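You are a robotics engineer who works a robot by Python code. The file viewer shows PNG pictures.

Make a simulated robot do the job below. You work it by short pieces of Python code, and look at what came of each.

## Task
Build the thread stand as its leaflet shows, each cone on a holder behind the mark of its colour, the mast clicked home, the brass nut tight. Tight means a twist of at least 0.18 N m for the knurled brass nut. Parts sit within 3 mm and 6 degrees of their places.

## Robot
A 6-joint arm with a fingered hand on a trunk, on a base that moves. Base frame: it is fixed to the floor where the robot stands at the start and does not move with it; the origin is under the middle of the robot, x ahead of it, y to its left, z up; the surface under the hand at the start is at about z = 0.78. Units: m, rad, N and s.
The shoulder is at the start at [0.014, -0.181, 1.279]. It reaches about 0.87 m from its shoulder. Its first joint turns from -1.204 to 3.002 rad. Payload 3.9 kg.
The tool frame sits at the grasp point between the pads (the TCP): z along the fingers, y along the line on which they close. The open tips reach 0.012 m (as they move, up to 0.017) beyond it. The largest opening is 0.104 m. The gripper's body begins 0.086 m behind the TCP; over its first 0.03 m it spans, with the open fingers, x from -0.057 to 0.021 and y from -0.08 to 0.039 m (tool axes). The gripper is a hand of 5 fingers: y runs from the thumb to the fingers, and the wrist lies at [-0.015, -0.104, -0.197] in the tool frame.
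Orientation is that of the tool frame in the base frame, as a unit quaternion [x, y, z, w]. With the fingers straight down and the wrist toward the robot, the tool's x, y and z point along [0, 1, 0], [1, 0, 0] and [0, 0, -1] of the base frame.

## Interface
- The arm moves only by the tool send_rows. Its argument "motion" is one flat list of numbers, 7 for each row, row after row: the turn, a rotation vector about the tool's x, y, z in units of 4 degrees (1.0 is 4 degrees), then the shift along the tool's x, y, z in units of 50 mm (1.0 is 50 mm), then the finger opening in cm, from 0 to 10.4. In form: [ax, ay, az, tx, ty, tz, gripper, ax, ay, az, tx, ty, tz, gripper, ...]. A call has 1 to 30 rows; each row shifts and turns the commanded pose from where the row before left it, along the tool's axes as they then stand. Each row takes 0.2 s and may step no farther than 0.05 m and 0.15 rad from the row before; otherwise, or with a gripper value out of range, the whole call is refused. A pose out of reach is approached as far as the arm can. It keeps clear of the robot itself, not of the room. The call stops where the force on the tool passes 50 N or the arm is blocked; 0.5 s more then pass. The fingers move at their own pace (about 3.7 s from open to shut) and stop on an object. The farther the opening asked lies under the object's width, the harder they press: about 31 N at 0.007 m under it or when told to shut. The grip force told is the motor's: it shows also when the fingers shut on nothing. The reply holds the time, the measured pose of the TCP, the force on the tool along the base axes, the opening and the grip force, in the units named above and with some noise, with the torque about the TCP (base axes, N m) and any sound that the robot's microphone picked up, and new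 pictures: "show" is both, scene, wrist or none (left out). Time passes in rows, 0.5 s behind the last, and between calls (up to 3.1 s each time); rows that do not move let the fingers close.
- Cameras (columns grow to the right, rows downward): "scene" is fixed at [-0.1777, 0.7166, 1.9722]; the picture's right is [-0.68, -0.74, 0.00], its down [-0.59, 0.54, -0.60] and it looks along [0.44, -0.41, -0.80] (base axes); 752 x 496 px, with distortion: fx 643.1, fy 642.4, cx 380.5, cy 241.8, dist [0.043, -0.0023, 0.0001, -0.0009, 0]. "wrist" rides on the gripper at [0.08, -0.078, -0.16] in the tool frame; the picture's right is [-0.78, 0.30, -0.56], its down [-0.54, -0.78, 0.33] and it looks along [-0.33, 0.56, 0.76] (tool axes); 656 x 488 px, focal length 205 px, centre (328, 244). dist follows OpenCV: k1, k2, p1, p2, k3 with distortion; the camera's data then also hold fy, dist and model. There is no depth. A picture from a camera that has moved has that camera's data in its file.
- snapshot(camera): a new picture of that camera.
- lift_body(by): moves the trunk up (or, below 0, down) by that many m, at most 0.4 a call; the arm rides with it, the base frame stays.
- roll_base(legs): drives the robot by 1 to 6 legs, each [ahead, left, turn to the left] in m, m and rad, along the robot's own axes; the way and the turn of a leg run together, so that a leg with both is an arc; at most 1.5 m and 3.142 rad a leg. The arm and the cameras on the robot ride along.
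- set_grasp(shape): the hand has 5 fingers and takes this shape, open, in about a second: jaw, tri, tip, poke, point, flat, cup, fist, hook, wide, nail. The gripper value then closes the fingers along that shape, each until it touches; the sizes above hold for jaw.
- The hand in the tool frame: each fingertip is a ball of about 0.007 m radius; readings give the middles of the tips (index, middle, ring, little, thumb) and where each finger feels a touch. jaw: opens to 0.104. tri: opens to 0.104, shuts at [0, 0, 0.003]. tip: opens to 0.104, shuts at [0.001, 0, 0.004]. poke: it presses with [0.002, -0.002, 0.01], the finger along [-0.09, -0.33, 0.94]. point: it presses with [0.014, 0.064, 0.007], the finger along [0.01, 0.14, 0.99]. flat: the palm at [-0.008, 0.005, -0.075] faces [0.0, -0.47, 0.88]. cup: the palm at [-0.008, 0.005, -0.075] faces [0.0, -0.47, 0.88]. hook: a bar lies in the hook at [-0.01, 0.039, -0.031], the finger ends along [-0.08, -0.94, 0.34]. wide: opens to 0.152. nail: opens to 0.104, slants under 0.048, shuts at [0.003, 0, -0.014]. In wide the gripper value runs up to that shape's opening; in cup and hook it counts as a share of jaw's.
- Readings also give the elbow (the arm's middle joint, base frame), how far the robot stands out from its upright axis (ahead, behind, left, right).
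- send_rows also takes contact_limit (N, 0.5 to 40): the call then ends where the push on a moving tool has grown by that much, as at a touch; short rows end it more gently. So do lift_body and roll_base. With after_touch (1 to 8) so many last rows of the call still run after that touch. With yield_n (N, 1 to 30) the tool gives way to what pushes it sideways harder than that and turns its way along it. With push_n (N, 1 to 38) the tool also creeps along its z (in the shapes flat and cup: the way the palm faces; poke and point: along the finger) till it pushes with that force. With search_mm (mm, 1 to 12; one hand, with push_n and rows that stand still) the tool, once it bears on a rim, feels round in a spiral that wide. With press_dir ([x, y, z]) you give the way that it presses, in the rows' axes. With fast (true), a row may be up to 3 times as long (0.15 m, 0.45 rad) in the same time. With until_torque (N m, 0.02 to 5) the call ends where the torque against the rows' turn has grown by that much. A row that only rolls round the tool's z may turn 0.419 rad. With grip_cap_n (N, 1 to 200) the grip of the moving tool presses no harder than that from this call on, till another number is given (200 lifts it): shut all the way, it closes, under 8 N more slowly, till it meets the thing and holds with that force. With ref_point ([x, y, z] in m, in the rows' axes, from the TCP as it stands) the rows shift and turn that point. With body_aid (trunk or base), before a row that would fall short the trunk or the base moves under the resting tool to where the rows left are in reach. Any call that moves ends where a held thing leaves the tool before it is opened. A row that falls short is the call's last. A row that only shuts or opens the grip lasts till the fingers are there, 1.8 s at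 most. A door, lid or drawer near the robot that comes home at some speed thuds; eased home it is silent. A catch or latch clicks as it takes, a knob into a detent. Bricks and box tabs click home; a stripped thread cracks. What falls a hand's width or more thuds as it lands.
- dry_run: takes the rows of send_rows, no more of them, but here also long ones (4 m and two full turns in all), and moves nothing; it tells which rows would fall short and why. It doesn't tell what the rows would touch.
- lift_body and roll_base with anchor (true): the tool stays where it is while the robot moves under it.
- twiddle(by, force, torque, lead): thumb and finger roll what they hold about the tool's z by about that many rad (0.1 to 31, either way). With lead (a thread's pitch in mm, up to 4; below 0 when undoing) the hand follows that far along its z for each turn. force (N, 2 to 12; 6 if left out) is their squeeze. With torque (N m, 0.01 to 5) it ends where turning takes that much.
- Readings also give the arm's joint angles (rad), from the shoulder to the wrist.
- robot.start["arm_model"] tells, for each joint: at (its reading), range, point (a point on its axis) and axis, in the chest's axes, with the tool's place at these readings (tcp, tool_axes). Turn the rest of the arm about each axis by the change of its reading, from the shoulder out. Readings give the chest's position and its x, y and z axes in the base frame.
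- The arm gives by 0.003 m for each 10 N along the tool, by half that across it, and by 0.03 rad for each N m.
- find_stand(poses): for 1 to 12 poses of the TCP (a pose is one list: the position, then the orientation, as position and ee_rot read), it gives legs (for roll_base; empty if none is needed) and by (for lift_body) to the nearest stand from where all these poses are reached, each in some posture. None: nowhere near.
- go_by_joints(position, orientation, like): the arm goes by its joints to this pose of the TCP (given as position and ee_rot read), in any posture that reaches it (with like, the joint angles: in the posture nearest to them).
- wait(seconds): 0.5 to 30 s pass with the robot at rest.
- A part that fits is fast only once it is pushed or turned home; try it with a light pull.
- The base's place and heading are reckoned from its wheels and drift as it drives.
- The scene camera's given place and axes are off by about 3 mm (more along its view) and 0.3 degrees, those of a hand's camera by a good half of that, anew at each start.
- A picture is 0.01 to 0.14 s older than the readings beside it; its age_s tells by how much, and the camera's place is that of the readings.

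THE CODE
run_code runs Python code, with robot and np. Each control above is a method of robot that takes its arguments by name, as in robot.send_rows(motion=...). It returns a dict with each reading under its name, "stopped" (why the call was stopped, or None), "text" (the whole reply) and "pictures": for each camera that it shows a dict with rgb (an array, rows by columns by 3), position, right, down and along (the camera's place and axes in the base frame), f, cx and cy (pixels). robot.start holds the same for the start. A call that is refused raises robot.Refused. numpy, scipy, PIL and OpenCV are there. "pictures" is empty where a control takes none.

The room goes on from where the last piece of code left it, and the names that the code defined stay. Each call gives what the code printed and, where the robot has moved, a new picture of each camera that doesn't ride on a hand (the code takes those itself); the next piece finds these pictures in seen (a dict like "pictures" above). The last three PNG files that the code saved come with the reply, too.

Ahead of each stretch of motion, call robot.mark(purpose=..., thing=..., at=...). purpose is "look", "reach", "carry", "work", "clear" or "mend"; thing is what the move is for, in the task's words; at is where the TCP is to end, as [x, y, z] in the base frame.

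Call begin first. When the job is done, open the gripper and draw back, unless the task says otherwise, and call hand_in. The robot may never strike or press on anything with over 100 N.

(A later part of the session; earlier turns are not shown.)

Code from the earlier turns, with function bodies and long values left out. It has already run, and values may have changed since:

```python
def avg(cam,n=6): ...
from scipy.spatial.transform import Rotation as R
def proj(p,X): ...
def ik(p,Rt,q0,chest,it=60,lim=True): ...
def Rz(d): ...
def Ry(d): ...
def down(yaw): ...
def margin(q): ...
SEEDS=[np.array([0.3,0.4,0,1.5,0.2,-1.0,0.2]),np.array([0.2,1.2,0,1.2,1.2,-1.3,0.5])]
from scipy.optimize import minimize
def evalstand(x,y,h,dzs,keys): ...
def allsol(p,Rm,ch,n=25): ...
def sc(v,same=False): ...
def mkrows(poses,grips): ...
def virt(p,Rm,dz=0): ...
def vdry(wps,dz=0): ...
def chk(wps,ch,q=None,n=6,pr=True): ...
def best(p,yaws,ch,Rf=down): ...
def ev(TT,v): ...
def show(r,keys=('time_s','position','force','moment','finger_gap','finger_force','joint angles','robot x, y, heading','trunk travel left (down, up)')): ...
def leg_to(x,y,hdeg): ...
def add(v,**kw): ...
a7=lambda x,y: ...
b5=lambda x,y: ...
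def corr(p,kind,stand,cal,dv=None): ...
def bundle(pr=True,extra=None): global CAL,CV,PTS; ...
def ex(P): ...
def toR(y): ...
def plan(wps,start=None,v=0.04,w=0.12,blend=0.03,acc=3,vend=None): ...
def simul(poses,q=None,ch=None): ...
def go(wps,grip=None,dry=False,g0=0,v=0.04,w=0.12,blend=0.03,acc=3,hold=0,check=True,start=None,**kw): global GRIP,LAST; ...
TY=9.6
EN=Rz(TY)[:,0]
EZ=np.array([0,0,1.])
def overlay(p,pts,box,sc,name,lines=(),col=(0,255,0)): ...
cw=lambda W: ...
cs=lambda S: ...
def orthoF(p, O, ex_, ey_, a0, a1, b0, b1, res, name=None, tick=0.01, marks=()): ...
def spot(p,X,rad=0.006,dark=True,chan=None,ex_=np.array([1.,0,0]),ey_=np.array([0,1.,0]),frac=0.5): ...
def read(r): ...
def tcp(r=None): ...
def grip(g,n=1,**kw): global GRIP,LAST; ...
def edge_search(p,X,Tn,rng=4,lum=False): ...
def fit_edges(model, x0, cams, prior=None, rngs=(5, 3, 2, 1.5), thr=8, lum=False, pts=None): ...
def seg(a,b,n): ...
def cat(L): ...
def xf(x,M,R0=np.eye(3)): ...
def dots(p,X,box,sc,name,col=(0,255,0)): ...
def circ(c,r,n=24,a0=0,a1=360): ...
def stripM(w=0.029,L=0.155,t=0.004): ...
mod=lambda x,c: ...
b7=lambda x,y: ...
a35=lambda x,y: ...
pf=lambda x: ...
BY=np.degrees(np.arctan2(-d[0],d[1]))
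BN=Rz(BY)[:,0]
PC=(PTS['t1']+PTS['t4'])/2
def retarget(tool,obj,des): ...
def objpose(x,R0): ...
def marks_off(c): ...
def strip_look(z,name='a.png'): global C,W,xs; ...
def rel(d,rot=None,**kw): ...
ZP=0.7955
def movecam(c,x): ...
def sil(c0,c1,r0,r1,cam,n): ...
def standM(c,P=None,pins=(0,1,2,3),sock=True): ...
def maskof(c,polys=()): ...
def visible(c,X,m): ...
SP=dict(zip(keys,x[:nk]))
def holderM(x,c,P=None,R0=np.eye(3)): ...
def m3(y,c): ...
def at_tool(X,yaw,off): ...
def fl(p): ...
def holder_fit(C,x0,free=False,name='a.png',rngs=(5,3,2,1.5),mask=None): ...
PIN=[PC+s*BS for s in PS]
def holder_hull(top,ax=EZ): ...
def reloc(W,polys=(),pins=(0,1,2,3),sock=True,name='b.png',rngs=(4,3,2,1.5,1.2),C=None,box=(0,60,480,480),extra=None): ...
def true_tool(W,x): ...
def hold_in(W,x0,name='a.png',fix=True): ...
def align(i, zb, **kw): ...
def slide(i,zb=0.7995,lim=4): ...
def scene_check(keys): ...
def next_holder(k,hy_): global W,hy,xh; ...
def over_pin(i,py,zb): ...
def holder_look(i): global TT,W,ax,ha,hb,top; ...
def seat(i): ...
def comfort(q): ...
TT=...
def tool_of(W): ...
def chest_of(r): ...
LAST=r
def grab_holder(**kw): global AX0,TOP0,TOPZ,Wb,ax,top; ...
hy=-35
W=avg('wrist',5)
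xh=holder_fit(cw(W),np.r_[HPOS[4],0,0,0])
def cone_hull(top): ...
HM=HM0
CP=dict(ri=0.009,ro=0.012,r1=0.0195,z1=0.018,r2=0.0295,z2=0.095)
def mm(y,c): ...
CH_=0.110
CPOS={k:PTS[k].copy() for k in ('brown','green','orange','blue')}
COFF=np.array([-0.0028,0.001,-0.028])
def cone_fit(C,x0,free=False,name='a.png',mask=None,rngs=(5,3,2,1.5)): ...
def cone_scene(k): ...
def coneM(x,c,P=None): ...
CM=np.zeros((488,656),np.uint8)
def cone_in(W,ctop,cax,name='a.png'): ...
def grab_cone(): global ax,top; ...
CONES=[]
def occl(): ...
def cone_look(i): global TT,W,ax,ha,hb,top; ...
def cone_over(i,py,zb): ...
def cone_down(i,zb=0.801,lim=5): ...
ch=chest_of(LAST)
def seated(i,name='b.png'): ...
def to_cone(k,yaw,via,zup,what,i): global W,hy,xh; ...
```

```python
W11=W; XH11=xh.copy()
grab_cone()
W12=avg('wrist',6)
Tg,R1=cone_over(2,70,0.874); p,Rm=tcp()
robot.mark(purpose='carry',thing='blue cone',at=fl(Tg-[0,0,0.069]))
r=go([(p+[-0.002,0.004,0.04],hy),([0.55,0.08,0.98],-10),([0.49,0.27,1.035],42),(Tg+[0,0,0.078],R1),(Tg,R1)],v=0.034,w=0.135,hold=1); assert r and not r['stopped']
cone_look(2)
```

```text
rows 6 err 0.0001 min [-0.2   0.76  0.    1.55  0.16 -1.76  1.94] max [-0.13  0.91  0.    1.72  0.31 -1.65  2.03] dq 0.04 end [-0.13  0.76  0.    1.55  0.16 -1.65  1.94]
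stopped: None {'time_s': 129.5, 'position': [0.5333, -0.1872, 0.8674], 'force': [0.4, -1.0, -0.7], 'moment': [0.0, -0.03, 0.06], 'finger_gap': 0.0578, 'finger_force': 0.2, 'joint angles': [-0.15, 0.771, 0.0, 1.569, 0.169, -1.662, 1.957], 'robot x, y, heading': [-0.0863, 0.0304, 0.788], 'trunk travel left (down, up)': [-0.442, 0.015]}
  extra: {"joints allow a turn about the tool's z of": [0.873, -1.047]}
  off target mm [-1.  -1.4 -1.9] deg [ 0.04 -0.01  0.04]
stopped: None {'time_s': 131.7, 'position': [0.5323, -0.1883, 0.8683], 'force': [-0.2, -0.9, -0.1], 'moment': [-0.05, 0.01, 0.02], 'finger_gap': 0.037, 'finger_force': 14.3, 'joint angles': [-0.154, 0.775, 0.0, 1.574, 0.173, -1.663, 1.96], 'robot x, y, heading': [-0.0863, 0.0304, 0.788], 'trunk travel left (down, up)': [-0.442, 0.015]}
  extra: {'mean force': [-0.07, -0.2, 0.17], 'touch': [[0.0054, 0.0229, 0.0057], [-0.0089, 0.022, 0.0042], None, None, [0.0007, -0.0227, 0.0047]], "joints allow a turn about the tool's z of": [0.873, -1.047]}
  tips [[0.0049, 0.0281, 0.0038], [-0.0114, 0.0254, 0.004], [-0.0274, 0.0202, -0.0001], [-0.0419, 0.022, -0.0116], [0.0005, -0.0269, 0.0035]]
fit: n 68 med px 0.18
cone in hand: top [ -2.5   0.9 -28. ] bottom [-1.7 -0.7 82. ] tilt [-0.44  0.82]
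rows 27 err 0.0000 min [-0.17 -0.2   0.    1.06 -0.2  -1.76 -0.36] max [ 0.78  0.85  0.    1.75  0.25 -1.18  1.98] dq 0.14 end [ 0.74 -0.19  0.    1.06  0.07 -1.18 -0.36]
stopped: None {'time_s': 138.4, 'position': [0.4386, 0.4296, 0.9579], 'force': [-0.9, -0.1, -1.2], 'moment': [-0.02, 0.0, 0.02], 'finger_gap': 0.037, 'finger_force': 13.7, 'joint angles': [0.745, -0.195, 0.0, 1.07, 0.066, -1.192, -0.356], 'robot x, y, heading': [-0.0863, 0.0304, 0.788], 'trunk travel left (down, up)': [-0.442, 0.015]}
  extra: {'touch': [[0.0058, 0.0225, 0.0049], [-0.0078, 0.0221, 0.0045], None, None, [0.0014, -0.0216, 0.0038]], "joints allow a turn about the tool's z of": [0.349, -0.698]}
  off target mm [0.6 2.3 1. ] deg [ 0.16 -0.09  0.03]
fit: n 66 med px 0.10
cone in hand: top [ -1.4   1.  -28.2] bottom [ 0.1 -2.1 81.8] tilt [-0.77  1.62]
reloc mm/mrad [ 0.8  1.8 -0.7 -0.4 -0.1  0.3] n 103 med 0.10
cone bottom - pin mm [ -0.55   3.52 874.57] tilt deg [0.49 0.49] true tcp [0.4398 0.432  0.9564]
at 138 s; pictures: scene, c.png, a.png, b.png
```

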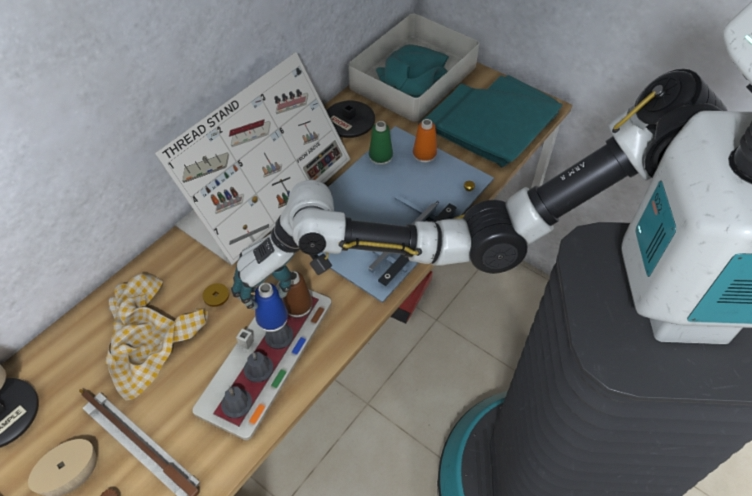

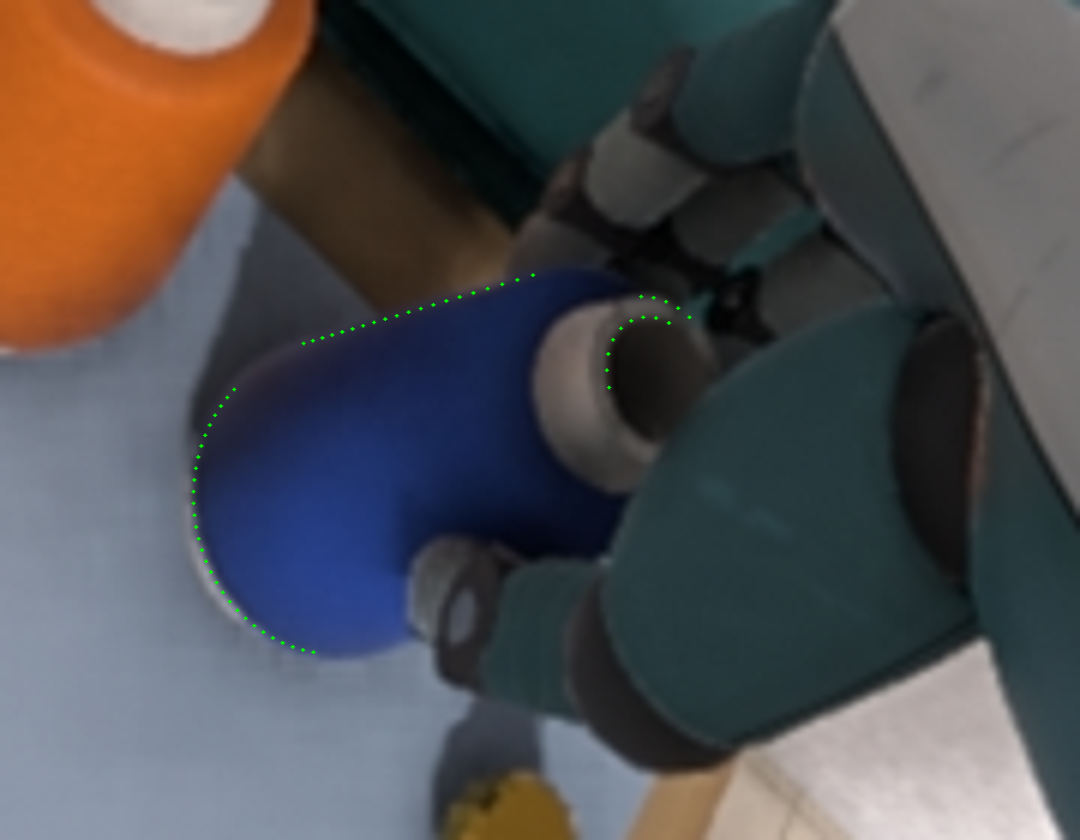

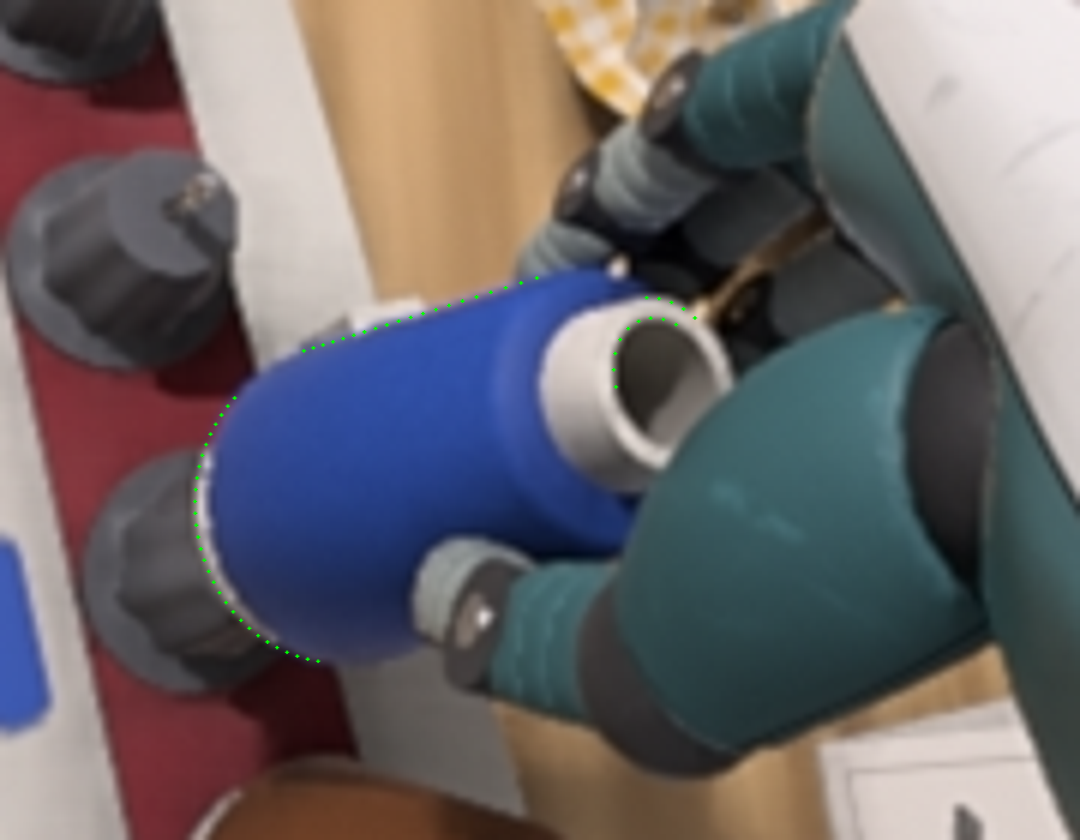

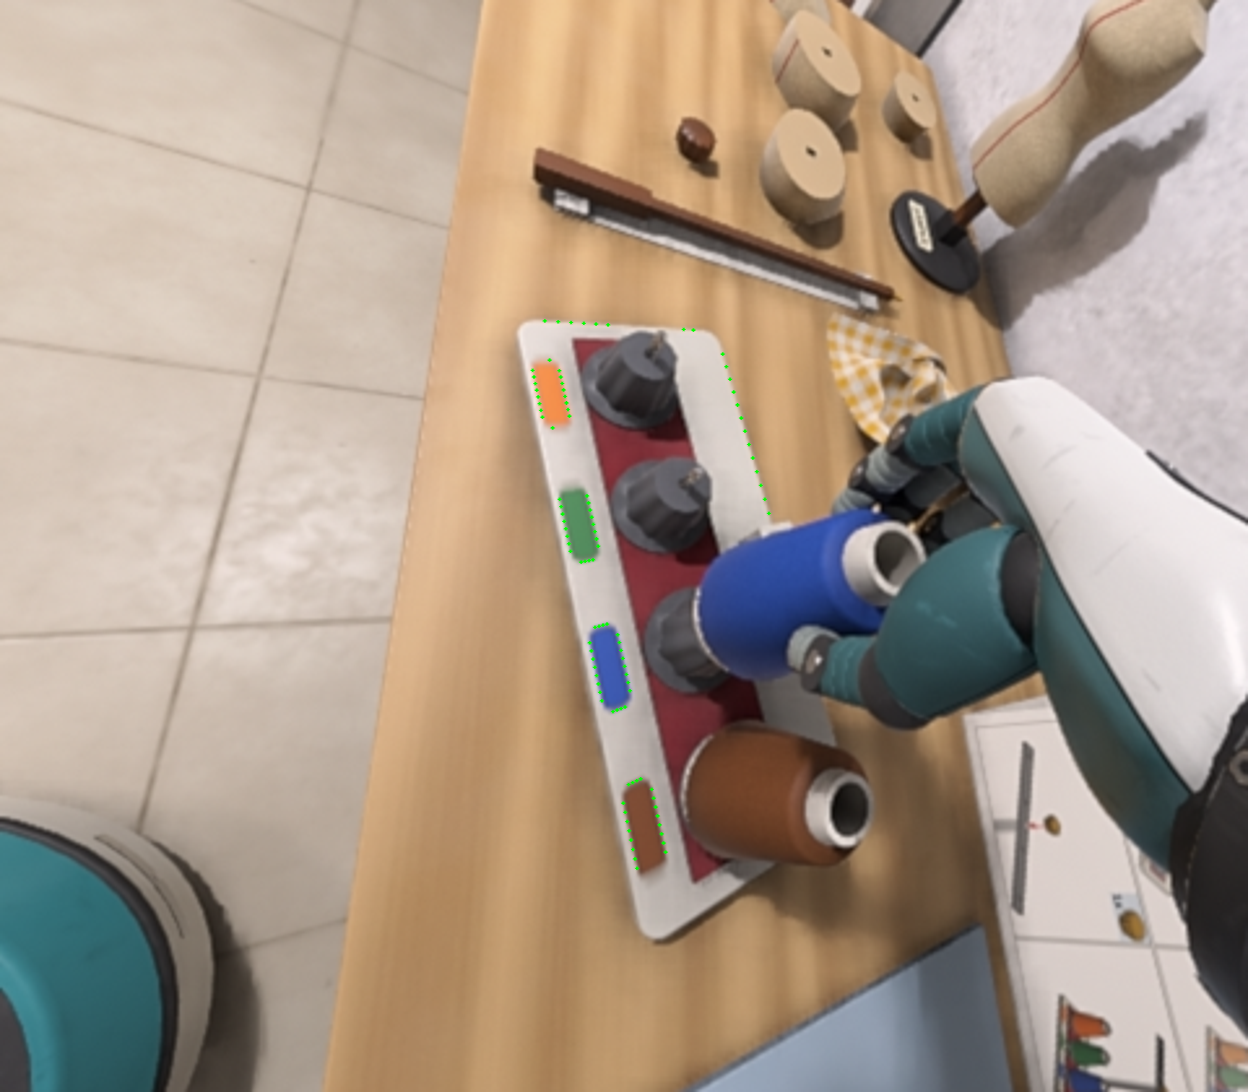

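```python
def coneM(x,c,P=None):
    P=P or CP; Rm=R.from_rotvec(x[3:6]).as_matrix(); cam=Rm.T@(c['position']-x[:3]); a=np.degrees(np.arctan2(cam[1],cam[0]))
    L=[circ([0,0,0],P['ri'],24),circ([0,0,0],P['ro'],16,a+95,a+270)]+sil([0,0,-P['z1']],[0,0,-P['z2']],P['r1'],P['r2'],cam,20)+[circ([0,0,-0.101],P['rb'],12,a-80,a-48),circ([0,0,-0.101],P['rb'],12,a+50,a+82)]
    return xf(x,cat(L))
cone_look(2)
r=cone_down(2,zb=0.8035)
cone_look(2)
```

```text
fit: n 62 med px 0.12
cone in hand: top [ -1.    0.6 -28.9] bottom [ 0.5 -2.4 81.1] tilt [-0.78  1.58]
reloc mm/mrad [ 1.   1.8 -0.4 -0.5  0.4  0.3] n 106 med 0.10
cone bottom - pin mm [ -1.05   3.3  875.45] tilt deg [0.51 0.47] true tcp [0.4399 0.432  0.9565]
stopped: None {'time_s': 142.2, 'position': [0.4383, 0.4266, 0.8848], 'force': [0.7, 0.4, 1.4], 'moment': [-0.03, 0.05, 0.0], 'finger_gap': 0.037, 'finger_force': 13.0, 'joint angles': [0.717, -0.173, 0.0, 0.888, 0.103, -0.977, -0.396], 'robot x, y, heading': [-0.0863, 0.0304, 0.788], 'trunk travel left (down, up)': [-0.442, 0.015]}
  extra: {'touch': [[0.0069, 0.0232, 0.0047], [-0.0087, 0.0221, 0.0037], None, None, [0.0005, -0.0205, 0.0034]], "joints allow a turn about the tool's z of": [0.524, -0.524]}
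  off target mm [-2.4 -2.   1. ] deg [ 0.01  0.35 -0.02]
fit: n 66 med px 0.18
cone in hand: top [  0.7  -2.2 -33.6] bottom [ 2.  -3.1 76.4] tilt [-0.68  0.47]
reloc mm/mrad [ 1.9  1.9 -0.5 -2.6 -0.8 -0.1] n 115 med 0.09
cone bottom - pin mm [ -2.52  -0.9  808.57] tilt deg [-0.18 -0.87] true tcp [0.4398 0.4276 0.8851]
at 142 s; pictures: scene, a.png, b.png
```

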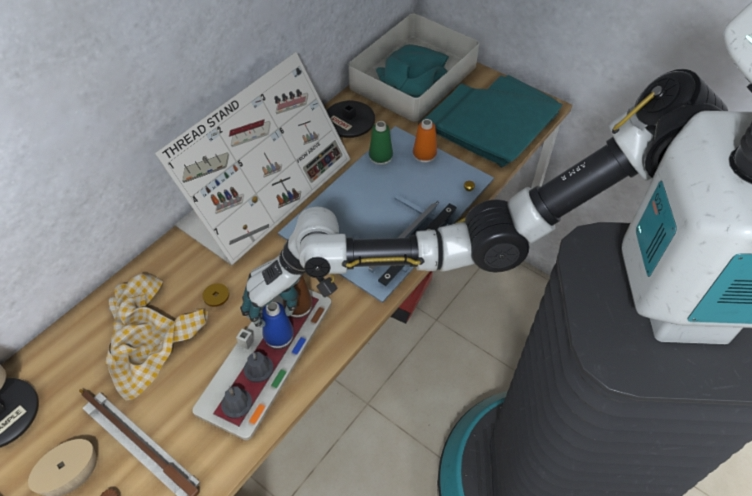

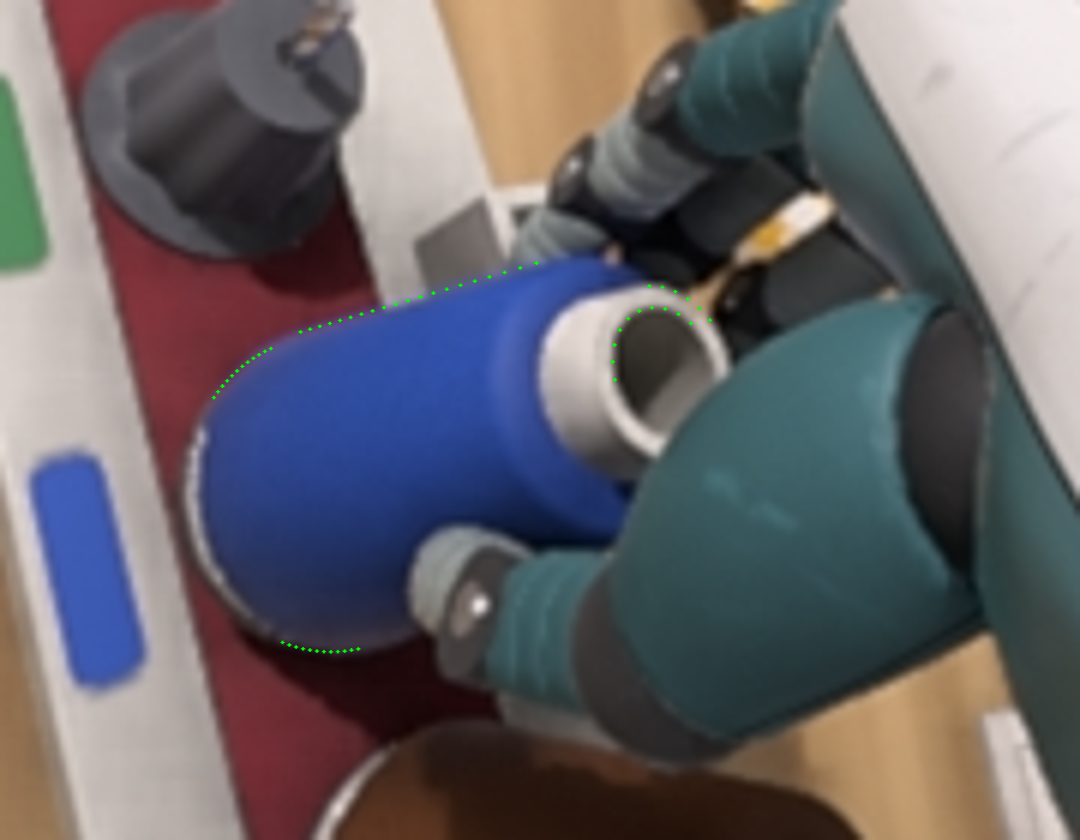

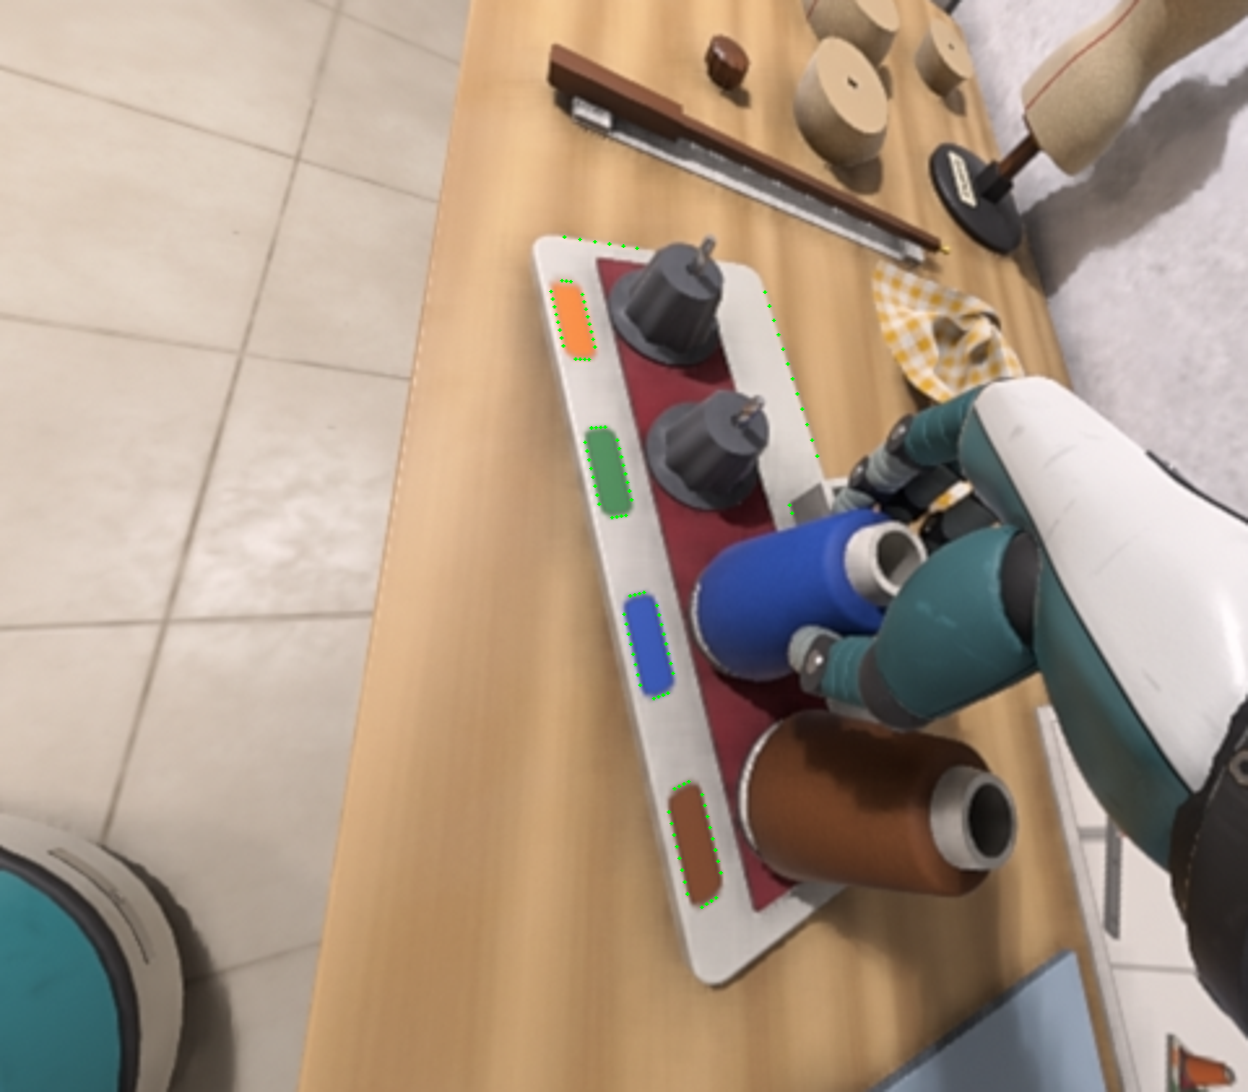

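```python
CONES.append(2); p,Rm=tcp()
for py in (75,85,95):
    Tg=at_tool(PIN[1]+[0,0,0.804+CH_],py,COFF)
    print(py); go([([p[0],p[1],1.02],py),(Tg+[0,0,0.13],py),(Tg,py)],dry=True)
```

```text
75
rows 12 err 0.0109 min [ 0.71 -0.28  0.    0.13  0.05 -1.36 -0.42] max [ 1.12 -0.17  0.    1.14  0.14 -0.64 -0.35] dq 0.28 end [ 1.11 -0.25  0.    0.14  0.14 -0.64 -0.41]
would fall short: row 11, 12 (row 11: the arm is stretched; short by 0.012 m and 0.0 rad; the last pose is in reach with the trunk moved by -0.15 m; with body_aid the robot looks for a place from which the rows are in reach)
fingertips at the last pose, as now bent (base frame): [[0.411, 0.529, 0.88], [0.428, 0.524, 0.88], [0.442, 0.514, 0.884], [0.456, 0.512, 0.896], [0.402, 0.476, 0.881]]
85
rows 12 err 0.0214 min [ 0.71 -0.24  0.    0.03  0.1  -1.4  -0.7 ] max [ 1.2  -0.15  0.    1.1   0.33 -0.67 -0.4 ] dq 0.34 end [ 1.18 -0.22  0.    0.03  0.32 -0.67 -0.7 ]
would fall short: row 10, 11, 12 (row 10: the arm is stretched; short by 0.018 m and 0.0 rad; the last pose is in reach with the trunk moved by -0.15 m; with body_aid the robot looks for a place from which the rows are in reach)
fingertips at the last pose, as now bent (base frame): [[0.407, 0.529, 0.88], [0.424, 0.526, 0.88], [0.44, 0.519, 0.884], [0.454, 0.52, 0.896], [0.407, 0.475, 0.881]]
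95
rows 12 err 0.0353 min [ 0.72 -0.21  0.    0.12  0.1  -1.44 -0.9 ] max [ 1.24 -0.12  0.    1.04  0.42 -0.81 -0.4 ] dq 0.37 end [ 1.16 -0.19  0.    0.12  0.42 -0.81 -0.9 ]
would fall short: row 9, 10, 11, 12 (row 9: the arm is stretched; short by 0.025 m and 0.0 rad; the last pose is in reach with the trunk moved by -0.2 m; with body_aid the robot looks for a place from which the rows are in reach)
fingertips at the last pose, as now bent (base frame): [[0.402, 0.527, 0.88], [0.419, 0.528, 0.88], [0.437, 0.523, 0.884], [0.45, 0.526, 0.896], [0.412, 0.474, 0.881]]
at 142 s; pictures: scene
```

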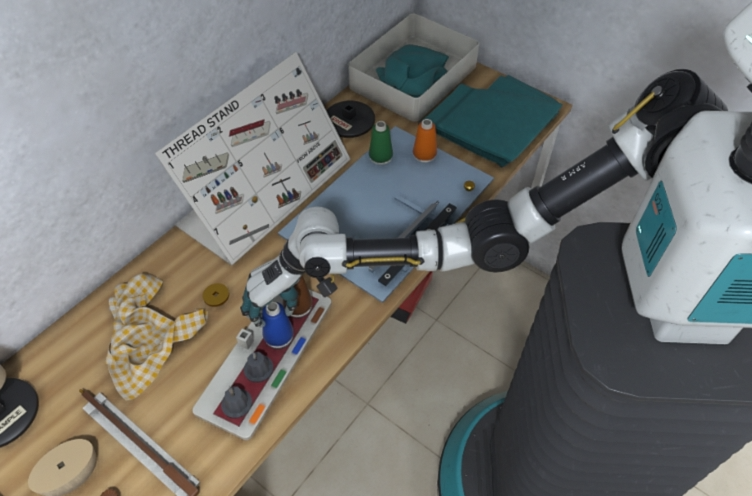

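```python
SOCK=PC+SP['sn']*BN+[0,0,ZP+SP['sz']]; print(SOCK)
AM_=21
RMP=down(TY)@Ry(AM_); RMF=Rz(BY-TY)@R.from_rotvec(-np.pi/2*EN).as_matrix()@RMP
def best(p,yaws,ch):
    b=(-9,None,None)
    for yw in yaws:
        q,e=ik(p,toR(yw),SEEDS[0] if np.isscalar(yw) or p[2]<0.9 else [0.7,0,0,1.3,-1.2,-1.4,0.6],ch,it=20)
        m=comfort(q) if e<1e-3 else -0.2-e
        if m>b[0]: b=(m,yw if np.isscalar(yw) else 0,q)
    return b
TC_={'green':([0.688,-0.085,0.87],[-20,0]),'orangeh':([0.616,-0.173,0.935],[-60,-80]),'p2':([0.41,0.502,0.885],[65,80]),'p1':([0.38,0.576,0.885],[80,92]),'p1h':([0.38,0.576,1.02],[80,92,105]),
 'mast':([0.463,0.01,0.84],[RMP]),'nut':([0.459,-0.17,0.83],[-50,-80]),'nutP':([0.477,0.486,1.09],[22,50]),'bar':([0.417,0.046,0.84],[9.6]),'barP':([0.477,0.486,1.08],[22])}
TD_={'mP':(list(SOCK[:2])+[0.965],[RMF]),'mPh':(list(SOCK[:2])+[1.12],[RMF]),'bar':([0.417,0.046,0.84],[9.6]),'barP':([0.477,0.486,1.08],[22])}
for TT_,x0 in ((TC_,[-0.10,0.12,0.48,0.06]),(TD_,[-0.12,0.3,0.48,0.06]),(TD_,[-0.05,0.15,0.62,0.06])):
    x0=np.array(x0)[:3]
    f=lambda v:-min(m[0] for m in ev(TT_,np.r_[v,0.06]).values())+10*max(0,v[0]*0.986+v[1]*0.165+0.0)
    r=minimize(f,x0,method='Nelder-Mead',options=dict(maxfev=200,initial_simplex=np.vstack([x0,x0+0.03*np.eye(3)])))
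    print(r.fun,r.x)
    for k,m in ev(TT_,np.r_[r.x,0.06]).items(): print('  ',k,round(m[0],2),round(m[1]),m[2].round(2))
```

```text
[0.477  0.4856 0.8294]
-0.1952608525258422 [-0.127   0.1288  0.4694]
   green 0.2 0 [ 0.54  0.83  0.    0.53  0.62 -0.67  0.16]
   orangeh 0.29 -80 [ 0.37  0.89  0.    0.85  0.18 -1.53  1.73]
   p2 0.39 80 [ 0.72 -0.06  0.    0.96  0.31 -1.11 -0.61]
   p1 0.2 80 [ 0.94 -0.17  0.    0.53  0.22 -0.88 -0.56]
   p1h 0.29 105 [ 1.09 -0.13  0.    0.72  0.45 -1.39 -0.91]
   mast 0.2 0 [-0.69  1.02  0.    1.63  0.2  -0.25  1.54]
   nut 0.24 -80 [-0.43  0.95  0.    1.53  0.45 -1.51  2.32]
   nutP 0.4 50 [ 0.92 -0.05  0.    1.21 -0.02 -1.47 -0.03]
   bar 0.4 10 [-0.51  0.72  0.    1.89  0.03 -0.94  1.15]
   barP 0.24 22 [ 0.91 -0.15  0.    1.11 -0.4  -1.44  0.46]
0.2687075275787087 [-0.096   0.2942  0.4825]
   mP 0.17 0 [ 0.55 -0.19  0.    0.85 -1.46 -1.43  0.37]
   mPh 0.07 0 [ 0.63 -0.24  0.    1.22 -1.45 -1.52 -0.08]
   bar -0.27 10 [-1.15  1.5   0.    1.66 -0.88 -0.6   3.  ]
   barP 0.28 22 [ 0.53  0.1   0.    1.86 -0.18 -1.78  0.35]
0.09414453716853566 [-0.0278  0.1672  0.5509]
   mP -0.09 0 [ 0.94 -0.27  0.    0.12 -1.4  -1.6   0.76]
   mPh -0.09 0 [ 0.83 -0.32  0.    0.82 -1.5  -1.7   0.17]
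   bar 0.05 10 [-1.15  0.95  0.    2.06 -0.42 -0.86  1.99]
   barP 0.22 22 [ 0.61 -0.16  0.    1.7  -0.5  -1.71  0.41]
at 142 s; pictures: none, as the robot has not moved
```

```python
p,Rm=tcp()
robot.mark(purpose='clear',thing='blue cone',at=fl([p[0],p[1],0.96]))
grip(5.8); seated(2,'c.png')
r=go([([p[0],p[1],0.96],Rm)],v=0.025,acc=2); assert r and not r['stopped']
robot.mark(purpose='reach',thing='green cone',at=fl(CPOS['green']-[0,0,0.028]))
r=robot.roll_base(legs=[leg_to(-0.12,0.125,47)]); LAST=r; show(r)
CUR=3; CAL['st'][3]=np.array([0.001,0.001,0])
W=avg('wrist',6)
c,x=reloc(W,occl(),pins=(),rngs=(6,5,4,3,2,1.5,1.2))
S=avg('scene',6)
def cones_stereo(c,S,idx,name='a.png'):
    X=[]
    for i in idx:
        def m(y,c_):
            X,Tn=coneM(y,c_); return X[:80],Tn[:80]
        y=fit_edges(m,np.r_[PIN[i]+[0,0,0.915],0,0,0],[c,cs(S)],prior=np.array([.003,.003,.003,.01,.01,.001]),thr=5,rngs=(2.5,2,1.2,1))
        print('cone',i,'top',((y[:3]-PIN[i])*1000).round(1),'tilt',np.degrees(y[3:5]).round(1)); X.append(m(y,cs(S))[0])
    dots(cs(S),np.vstack(X),(180,255,345,450),6,name)
cones_stereo(c,S,[2,3])
```

```text
stopped: None {'time_s': 143.2, 'position': [0.4399, 0.427, 0.8825], 'force': [0.5, 0.2, 0.4], 'moment': [-0.01, 0.0, 0.03], 'finger_gap': 0.0577, 'finger_force': 0.0, 'joint angles': [0.717, -0.173, 0.0, 0.881, 0.103, -0.974, -0.396], 'robot x, y, heading': [-0.0863, 0.0304, 0.788], 'trunk travel left (down, up)': [-0.442, 0.015]}
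  extra: {'mean force': [0.14, 0.3, 0.56], "joints allow a turn about the tool's z of": [0.524, -0.524]}
  tips [[0.0059, 0.0376, 0.004], [-0.0107, 0.0361, 0.0034], [-0.028, 0.0364, 0.0006], [-0.0416, 0.0379, -0.0121], [0.0002, -0.0382, 0.0035]]
reloc mm/mrad [ 2.7  0.9 -0.9 -2.5 -0.2  0.7] n 113 med 0.09
fit: n 41 med px 0.12
seated cone 2 top [  1.7   1.  913.4] tilt [0.4 0.1]
rows 6 err 0.0001 min [ 0.71 -0.19  0.    0.88  0.08 -1.21 -0.4 ] max [ 0.72 -0.17  0.    1.12  0.11 -0.97 -0.36] dq 0.06 end [ 0.72 -0.19  0.    1.12  0.08 -1.21 -0.36]
stopped: None {'time_s': 144.8, 'position': [0.4399, 0.4239, 0.9599], 'force': [0.8, 0.4, 0.5], 'moment': [0.04, 0.04, 0.0], 'finger_gap': 0.0576, 'finger_force': 0.1, 'joint angles': [0.723, -0.188, 0.0, 1.119, 0.073, -1.211, -0.363], 'robot x, y, heading': [-0.0863, 0.0304, 0.788], 'trunk travel left (down, up)': [-0.442, 0.015]}
  extra: {"joints allow a turn about the tool's z of": [0.349, -0.698]}
  off target mm [ 1.1 -1.7  0.4] deg [ 0.04 -0.08 -0.01]
stopped: None {'time_s': 146.6, 'position': [0.3944, 0.5344, 0.96], 'force': [0.7, 0.0, 0.0], 'moment': [0.01, 0.04, 0.02], 'finger_gap': 0.0576, 'finger_force': 0.0, 'joint angles': [0.721, -0.19, 0.0, 1.121, 0.07, -1.208, -0.363], 'robot x, y, heading': [-0.1175, 0.1232, 0.815], 'trunk travel left (down, up)': [-0.442, 0.015]}
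reloc mm/mrad [ 0.2  0.9 -1.7 -1.8 -1.5 -0.2] n 99 med 0.10
fit: n 136 med px 0.10
cone 2 top [ -0.5   0.8 915.3] tilt [0.3 1.4]
fit: n 45 med px 0.12
cone 3 top [  0.1   1.3 913.7] tilt [0.3 0.2]
at 147 s; pictures: scene, c.png, b.png, a.png
```

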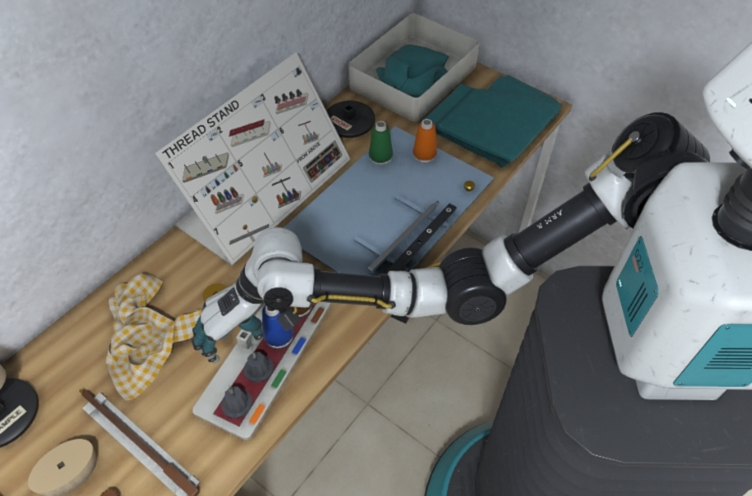

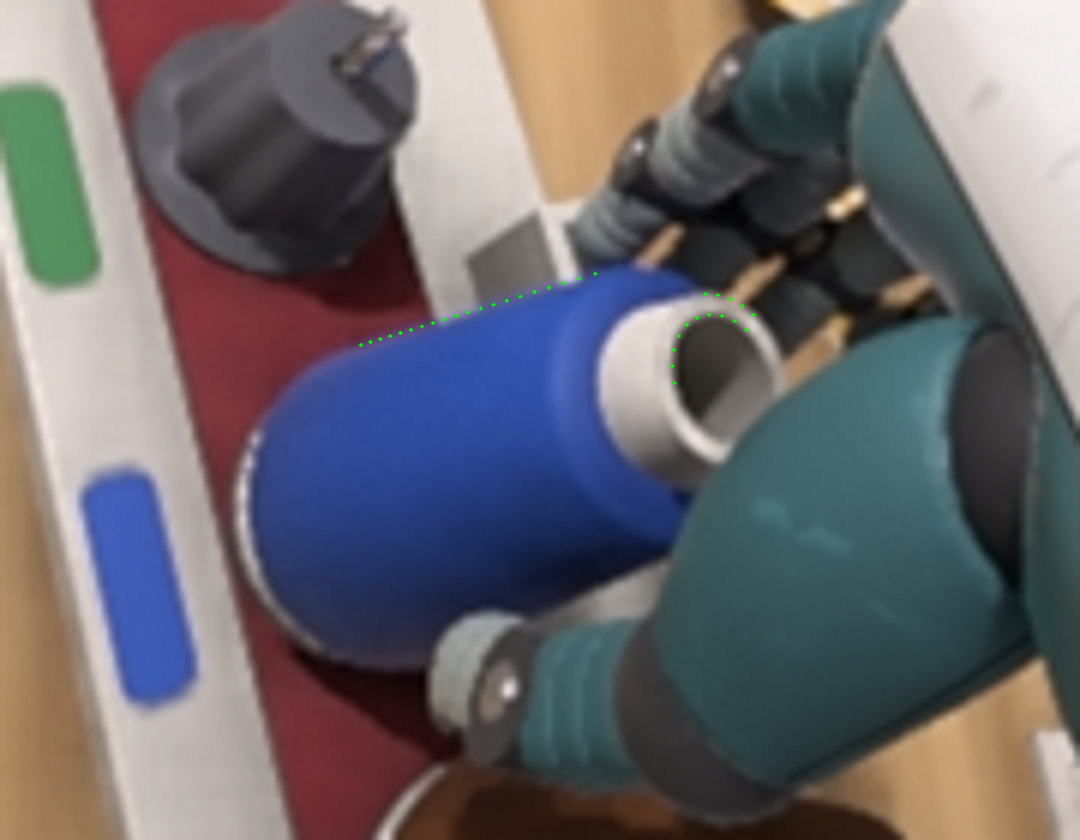

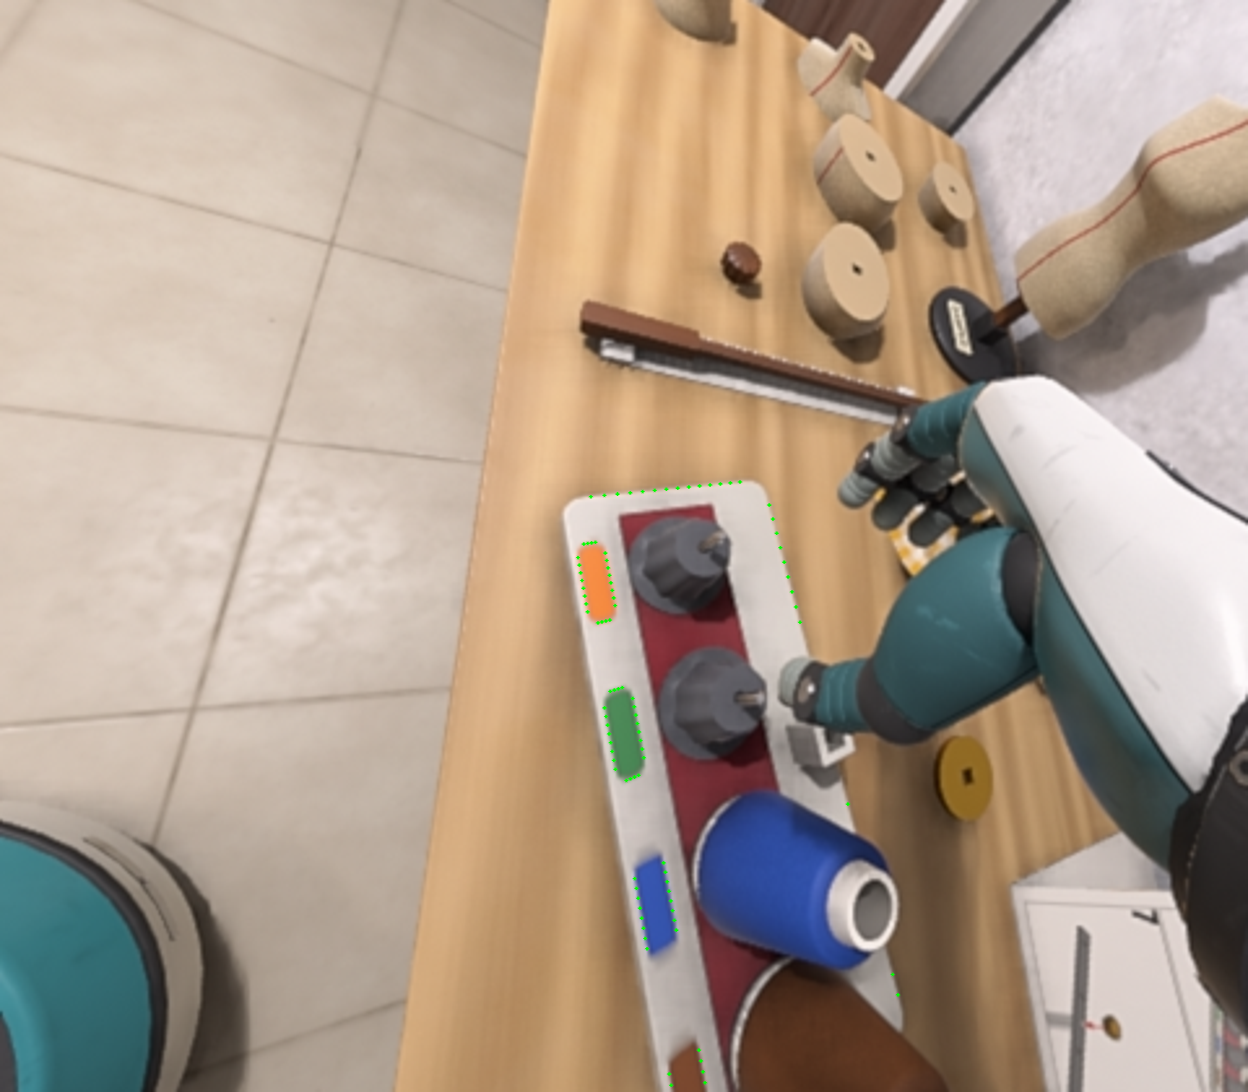

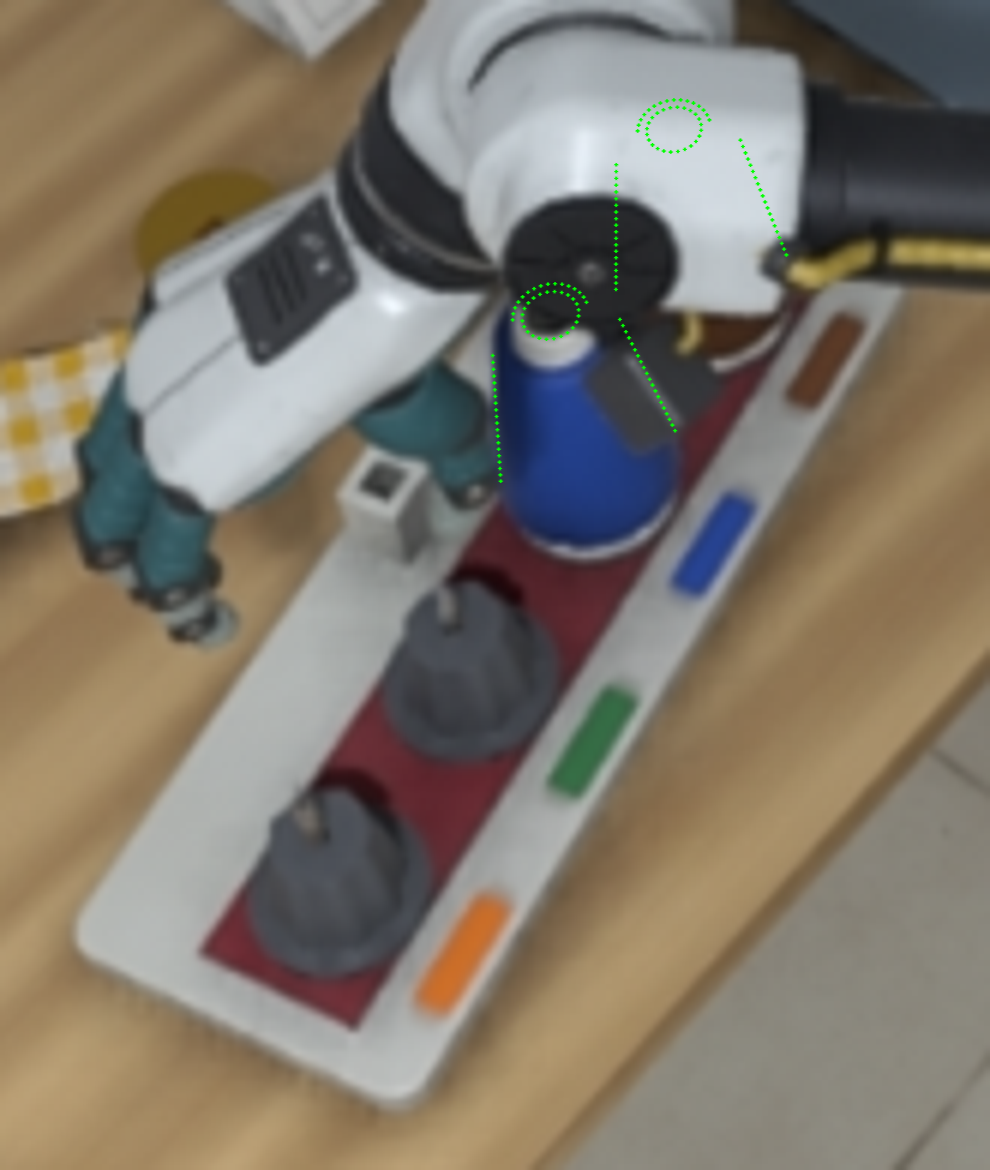

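```python
hy=-15; k='green'; cone_scene(k); G=at_tool(CPOS[k],hy,COFF)
r=go([([0.585,0.22,0.975],22),(G+[0,0,0.082],hy),(G+[0,0,0.045],hy)],v=0.034,w=0.13); assert r and not r['stopped']
W=avg('wrist',4); xh=cone_fit(cw(W),np.r_[CPOS[k],0,0,0],mask=HM); print((xh[:3]-CPOS[k])*1000)
```

```text
fit: n 103 med px 0.19
green scene offset [ 0.4 -1.1  0.1]
rows 25 err 0.0001 min [ 0.21 -0.19  0.    0.91  0.07 -1.33 -0.36] max [ 0.72  0.94  0.    1.5   0.45 -0.93  0.81] dq 0.10 end [ 0.32  0.87  0.    0.91  0.39 -0.93  0.76]
stopped: None {'time_s': 152.7, 'position': [0.687, -0.0837, 0.9143], 'force': [-0.6, -0.4, 0.0], 'moment': [0.0, 0.02, 0.01], 'finger_gap': 0.0576, 'finger_force': 0.0, 'joint angles': [0.291, 0.874, 0.0, 0.96, 0.387, -0.951, 0.791], 'robot x, y, heading': [-0.1174, 0.1229, 0.815], 'trunk travel left (down, up)': [-0.442, 0.015]}
  extra: {"joints allow a turn about the tool's z of": [0.698, -0.698]}
  off target mm [1.3 0.9 0.5] deg [ 0.09 -0.04  0.02]
fit: n 91 med px 0.21
[0.6007 1.4921 2.9887]
at 153 s; pictures: scene, a.png
```

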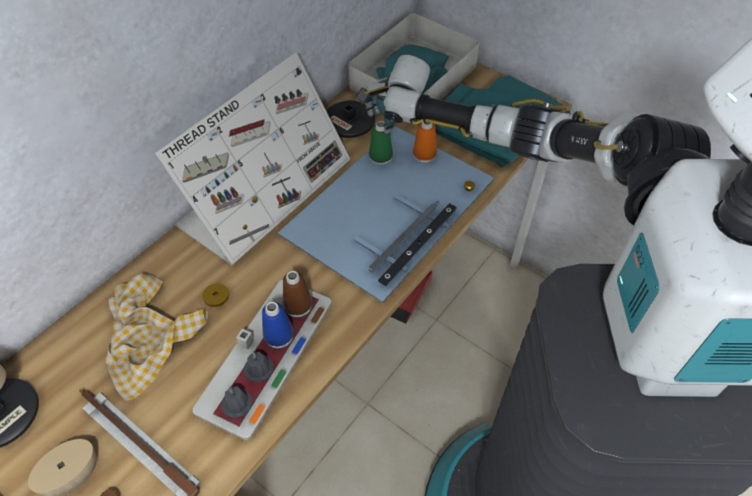

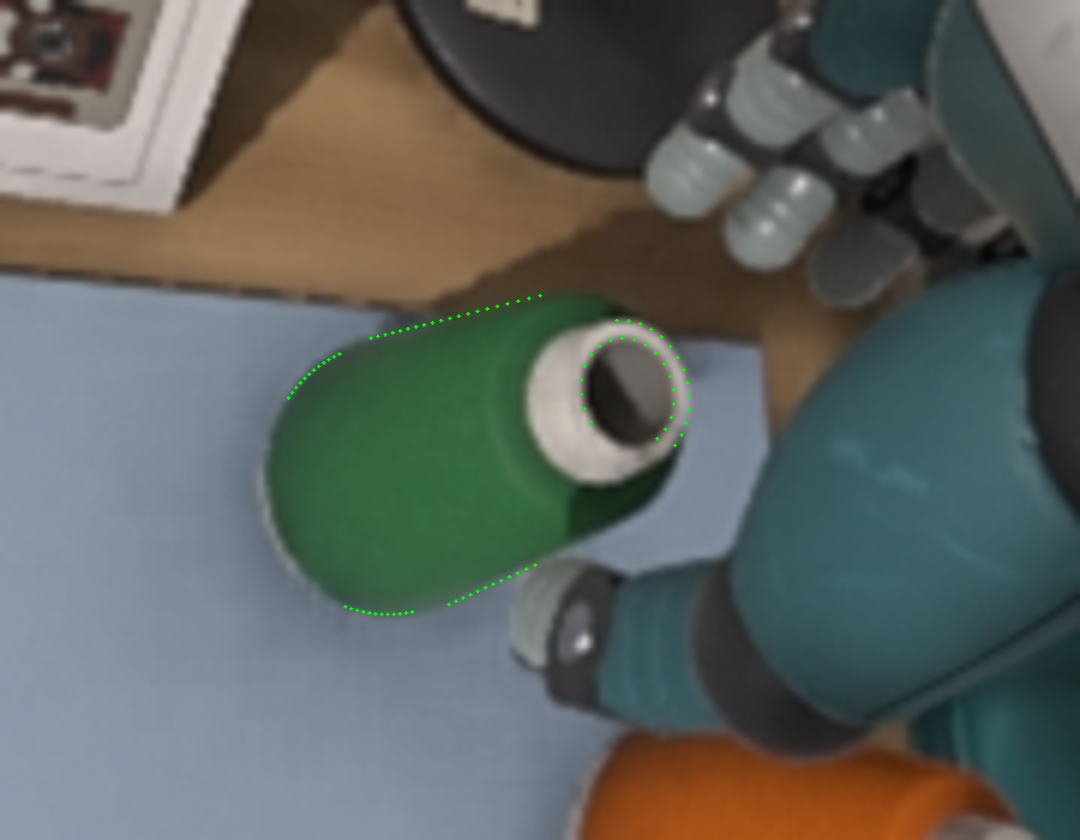

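```python
def cone_fit(C,x0,free=False,name='a.png',mask=None,rngs=(5,3,2,1.5)):
    x0=np.array(x0); vis=visible(C,coneM(x0,C)[0],mask) if mask is not None else slice(None)
    def m(y,c):
        X,Tn=coneM(y,c); return X[vis],Tn[vis]
    x=fit_edges(m,x0,[C],prior=np.array([.01,.01,.00002,.02,.02,.001]) if free else np.array([.01,.01,.00002,.0003,.0003,.0003]),rngs=rngs,thr=5)
    u=proj(C,x[:3]-[0,0,0.03]).astype(int)
    if name: dots(C,m(x,C)[0],(u[0]-90,u[1]-70,u[0]+90,u[1]+70),6,name)
    return x
xh=cone_fit(cw(W),np.r_[CPOS[k],0,0,0],mask=HM); print((xh[:3]-CPOS[k])*1000)
grab_cone()
Tg,R1=cone_over(1,66,0.874); p,Rm=tcp()
robot.mark(purpose='carry',thing='green cone',at=fl(Tg-[0,0,0.069]))
r=go([(p+[-0.006,0.004,0.05],hy),([0.55,0.24,1.035],25),(Tg+[0,0,0.08],R1),(Tg,R1)],v=0.033,w=0.135,hold=1); assert r and not r['stopped']
cone_look(1)
```

```text
fit: n 91 med px 0.19
[ 1.6064 -0.3723  0.0021]
rows 6 err 0.0000 min [ 0.29  0.78  0.    0.69  0.3  -0.95  0.7 ] max [ 0.43  0.87  0.    0.96  0.39 -0.79  0.79] dq 0.06 end [ 0.43  0.78  0.    0.69  0.3  -0.79  0.7 ]
stopped: None {'time_s': 154.2, 'position': [0.6883, -0.0854, 0.8684], 'force': [-0.7, -0.9, 0.9], 'moment': [-0.03, -0.03, -0.02], 'finger_gap': 0.0576, 'finger_force': 0.1, 'joint angles': [0.403, 0.787, 0.0, 0.723, 0.316, -0.803, 0.712], 'robot x, y, heading': [-0.1174, 0.1229, 0.815], 'trunk travel left (down, up)': [-0.442, 0.015]}
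  extra: {"joints allow a turn about the tool's z of": [0.349, -0.524]}
  off target mm [ 0.5 -0.5 -0.4] deg [0.05 0.11 0.04]
stopped: None {'time_s': 155.4, 'position': [0.6878, -0.0858, 0.868], 'force': [-0.5, 0.5, 0.5], 'moment': [-0.04, -0.01, -0.03], 'finger_gap': 0.0393, 'finger_force': 14.4, 'joint angles': [0.4, 0.787, 0.0, 0.726, 0.316, -0.801, 0.716], 'robot x, y, heading': [-0.1174, 0.1229, 0.815], 'trunk travel left (down, up)': [-0.442, 0.015]}
  extra: {'mean force': [0.06, 0.07, 0.11], 'touch': [[0.0058, 0.0236, 0.0045], [-0.0089, 0.0233, 0.0039], None, None, [0.0006, -0.0206, 0.0036]], "joints allow a turn about the tool's z of": [0.349, -0.524]}
  tips [[0.0057, 0.028, 0.0043], [-0.0106, 0.0277, 0.0038], [-0.0279, 0.0226, 0.0007], [-0.0418, 0.0245, -0.0127], [-0.0003, -0.0257, 0.003]]
fit: n 60 med px 0.18
cone in hand: top [ -2.7   2.8 -28. ] bottom [-0.6  0.1 81.9] tilt [-1.06  1.42]
rows 28 err 0.0001 min [ 0.16 -0.17  0.    0.73  0.02 -1.53 -0.29] max [ 0.71  0.89  0.    1.67  0.4  -0.8   0.84] dq 0.14 end [ 0.65 -0.16  0.    1.23  0.03 -1.23 -0.29]
stopped: None {'time_s': 161.6, 'position': [0.4064, 0.4989, 0.9561], 'force': [0.2, -0.3, -1.0], 'moment': [0.0, 0.0, 0.0], 'finger_gap': 0.0393, 'finger_force': 13.7, 'joint angles': [0.637, -0.161, 0.0, 1.251, 0.03, -1.236, -0.283], 'robot x, y, heading': [-0.1174, 0.1229, 0.815], 'trunk travel left (down, up)': [-0.442, 0.015]}
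  extra: {'touch': [[0.0054, 0.0245, 0.0042], [-0.0089, 0.0232, 0.0038], None, None, [0.0016, -0.0211, 0.0027]], "joints allow a turn about the tool's z of": [0.349, -1.047]}
  off target mm [-1.4  0.9  0.5] deg [ 0.28 -0.11 -0.22]
fit: n 64 med px 0.12
cone in hand: top [ -3.2   2.7 -28. ] bottom [ 1.3 -0.8 81.9] tilt [-2.32  1.8 ]
reloc mm/mrad [-0.   0.4 -2.1 -1.8 -0.2 -0.5] n 104 med 0.09
cone bottom - pin mm [ -3.25   1.27 872.39] tilt deg [ 1.18 -0.35] true tcp [0.4064 0.5018 0.9542]
at 162 s; pictures: scene, c.png, a.png, b.png
```

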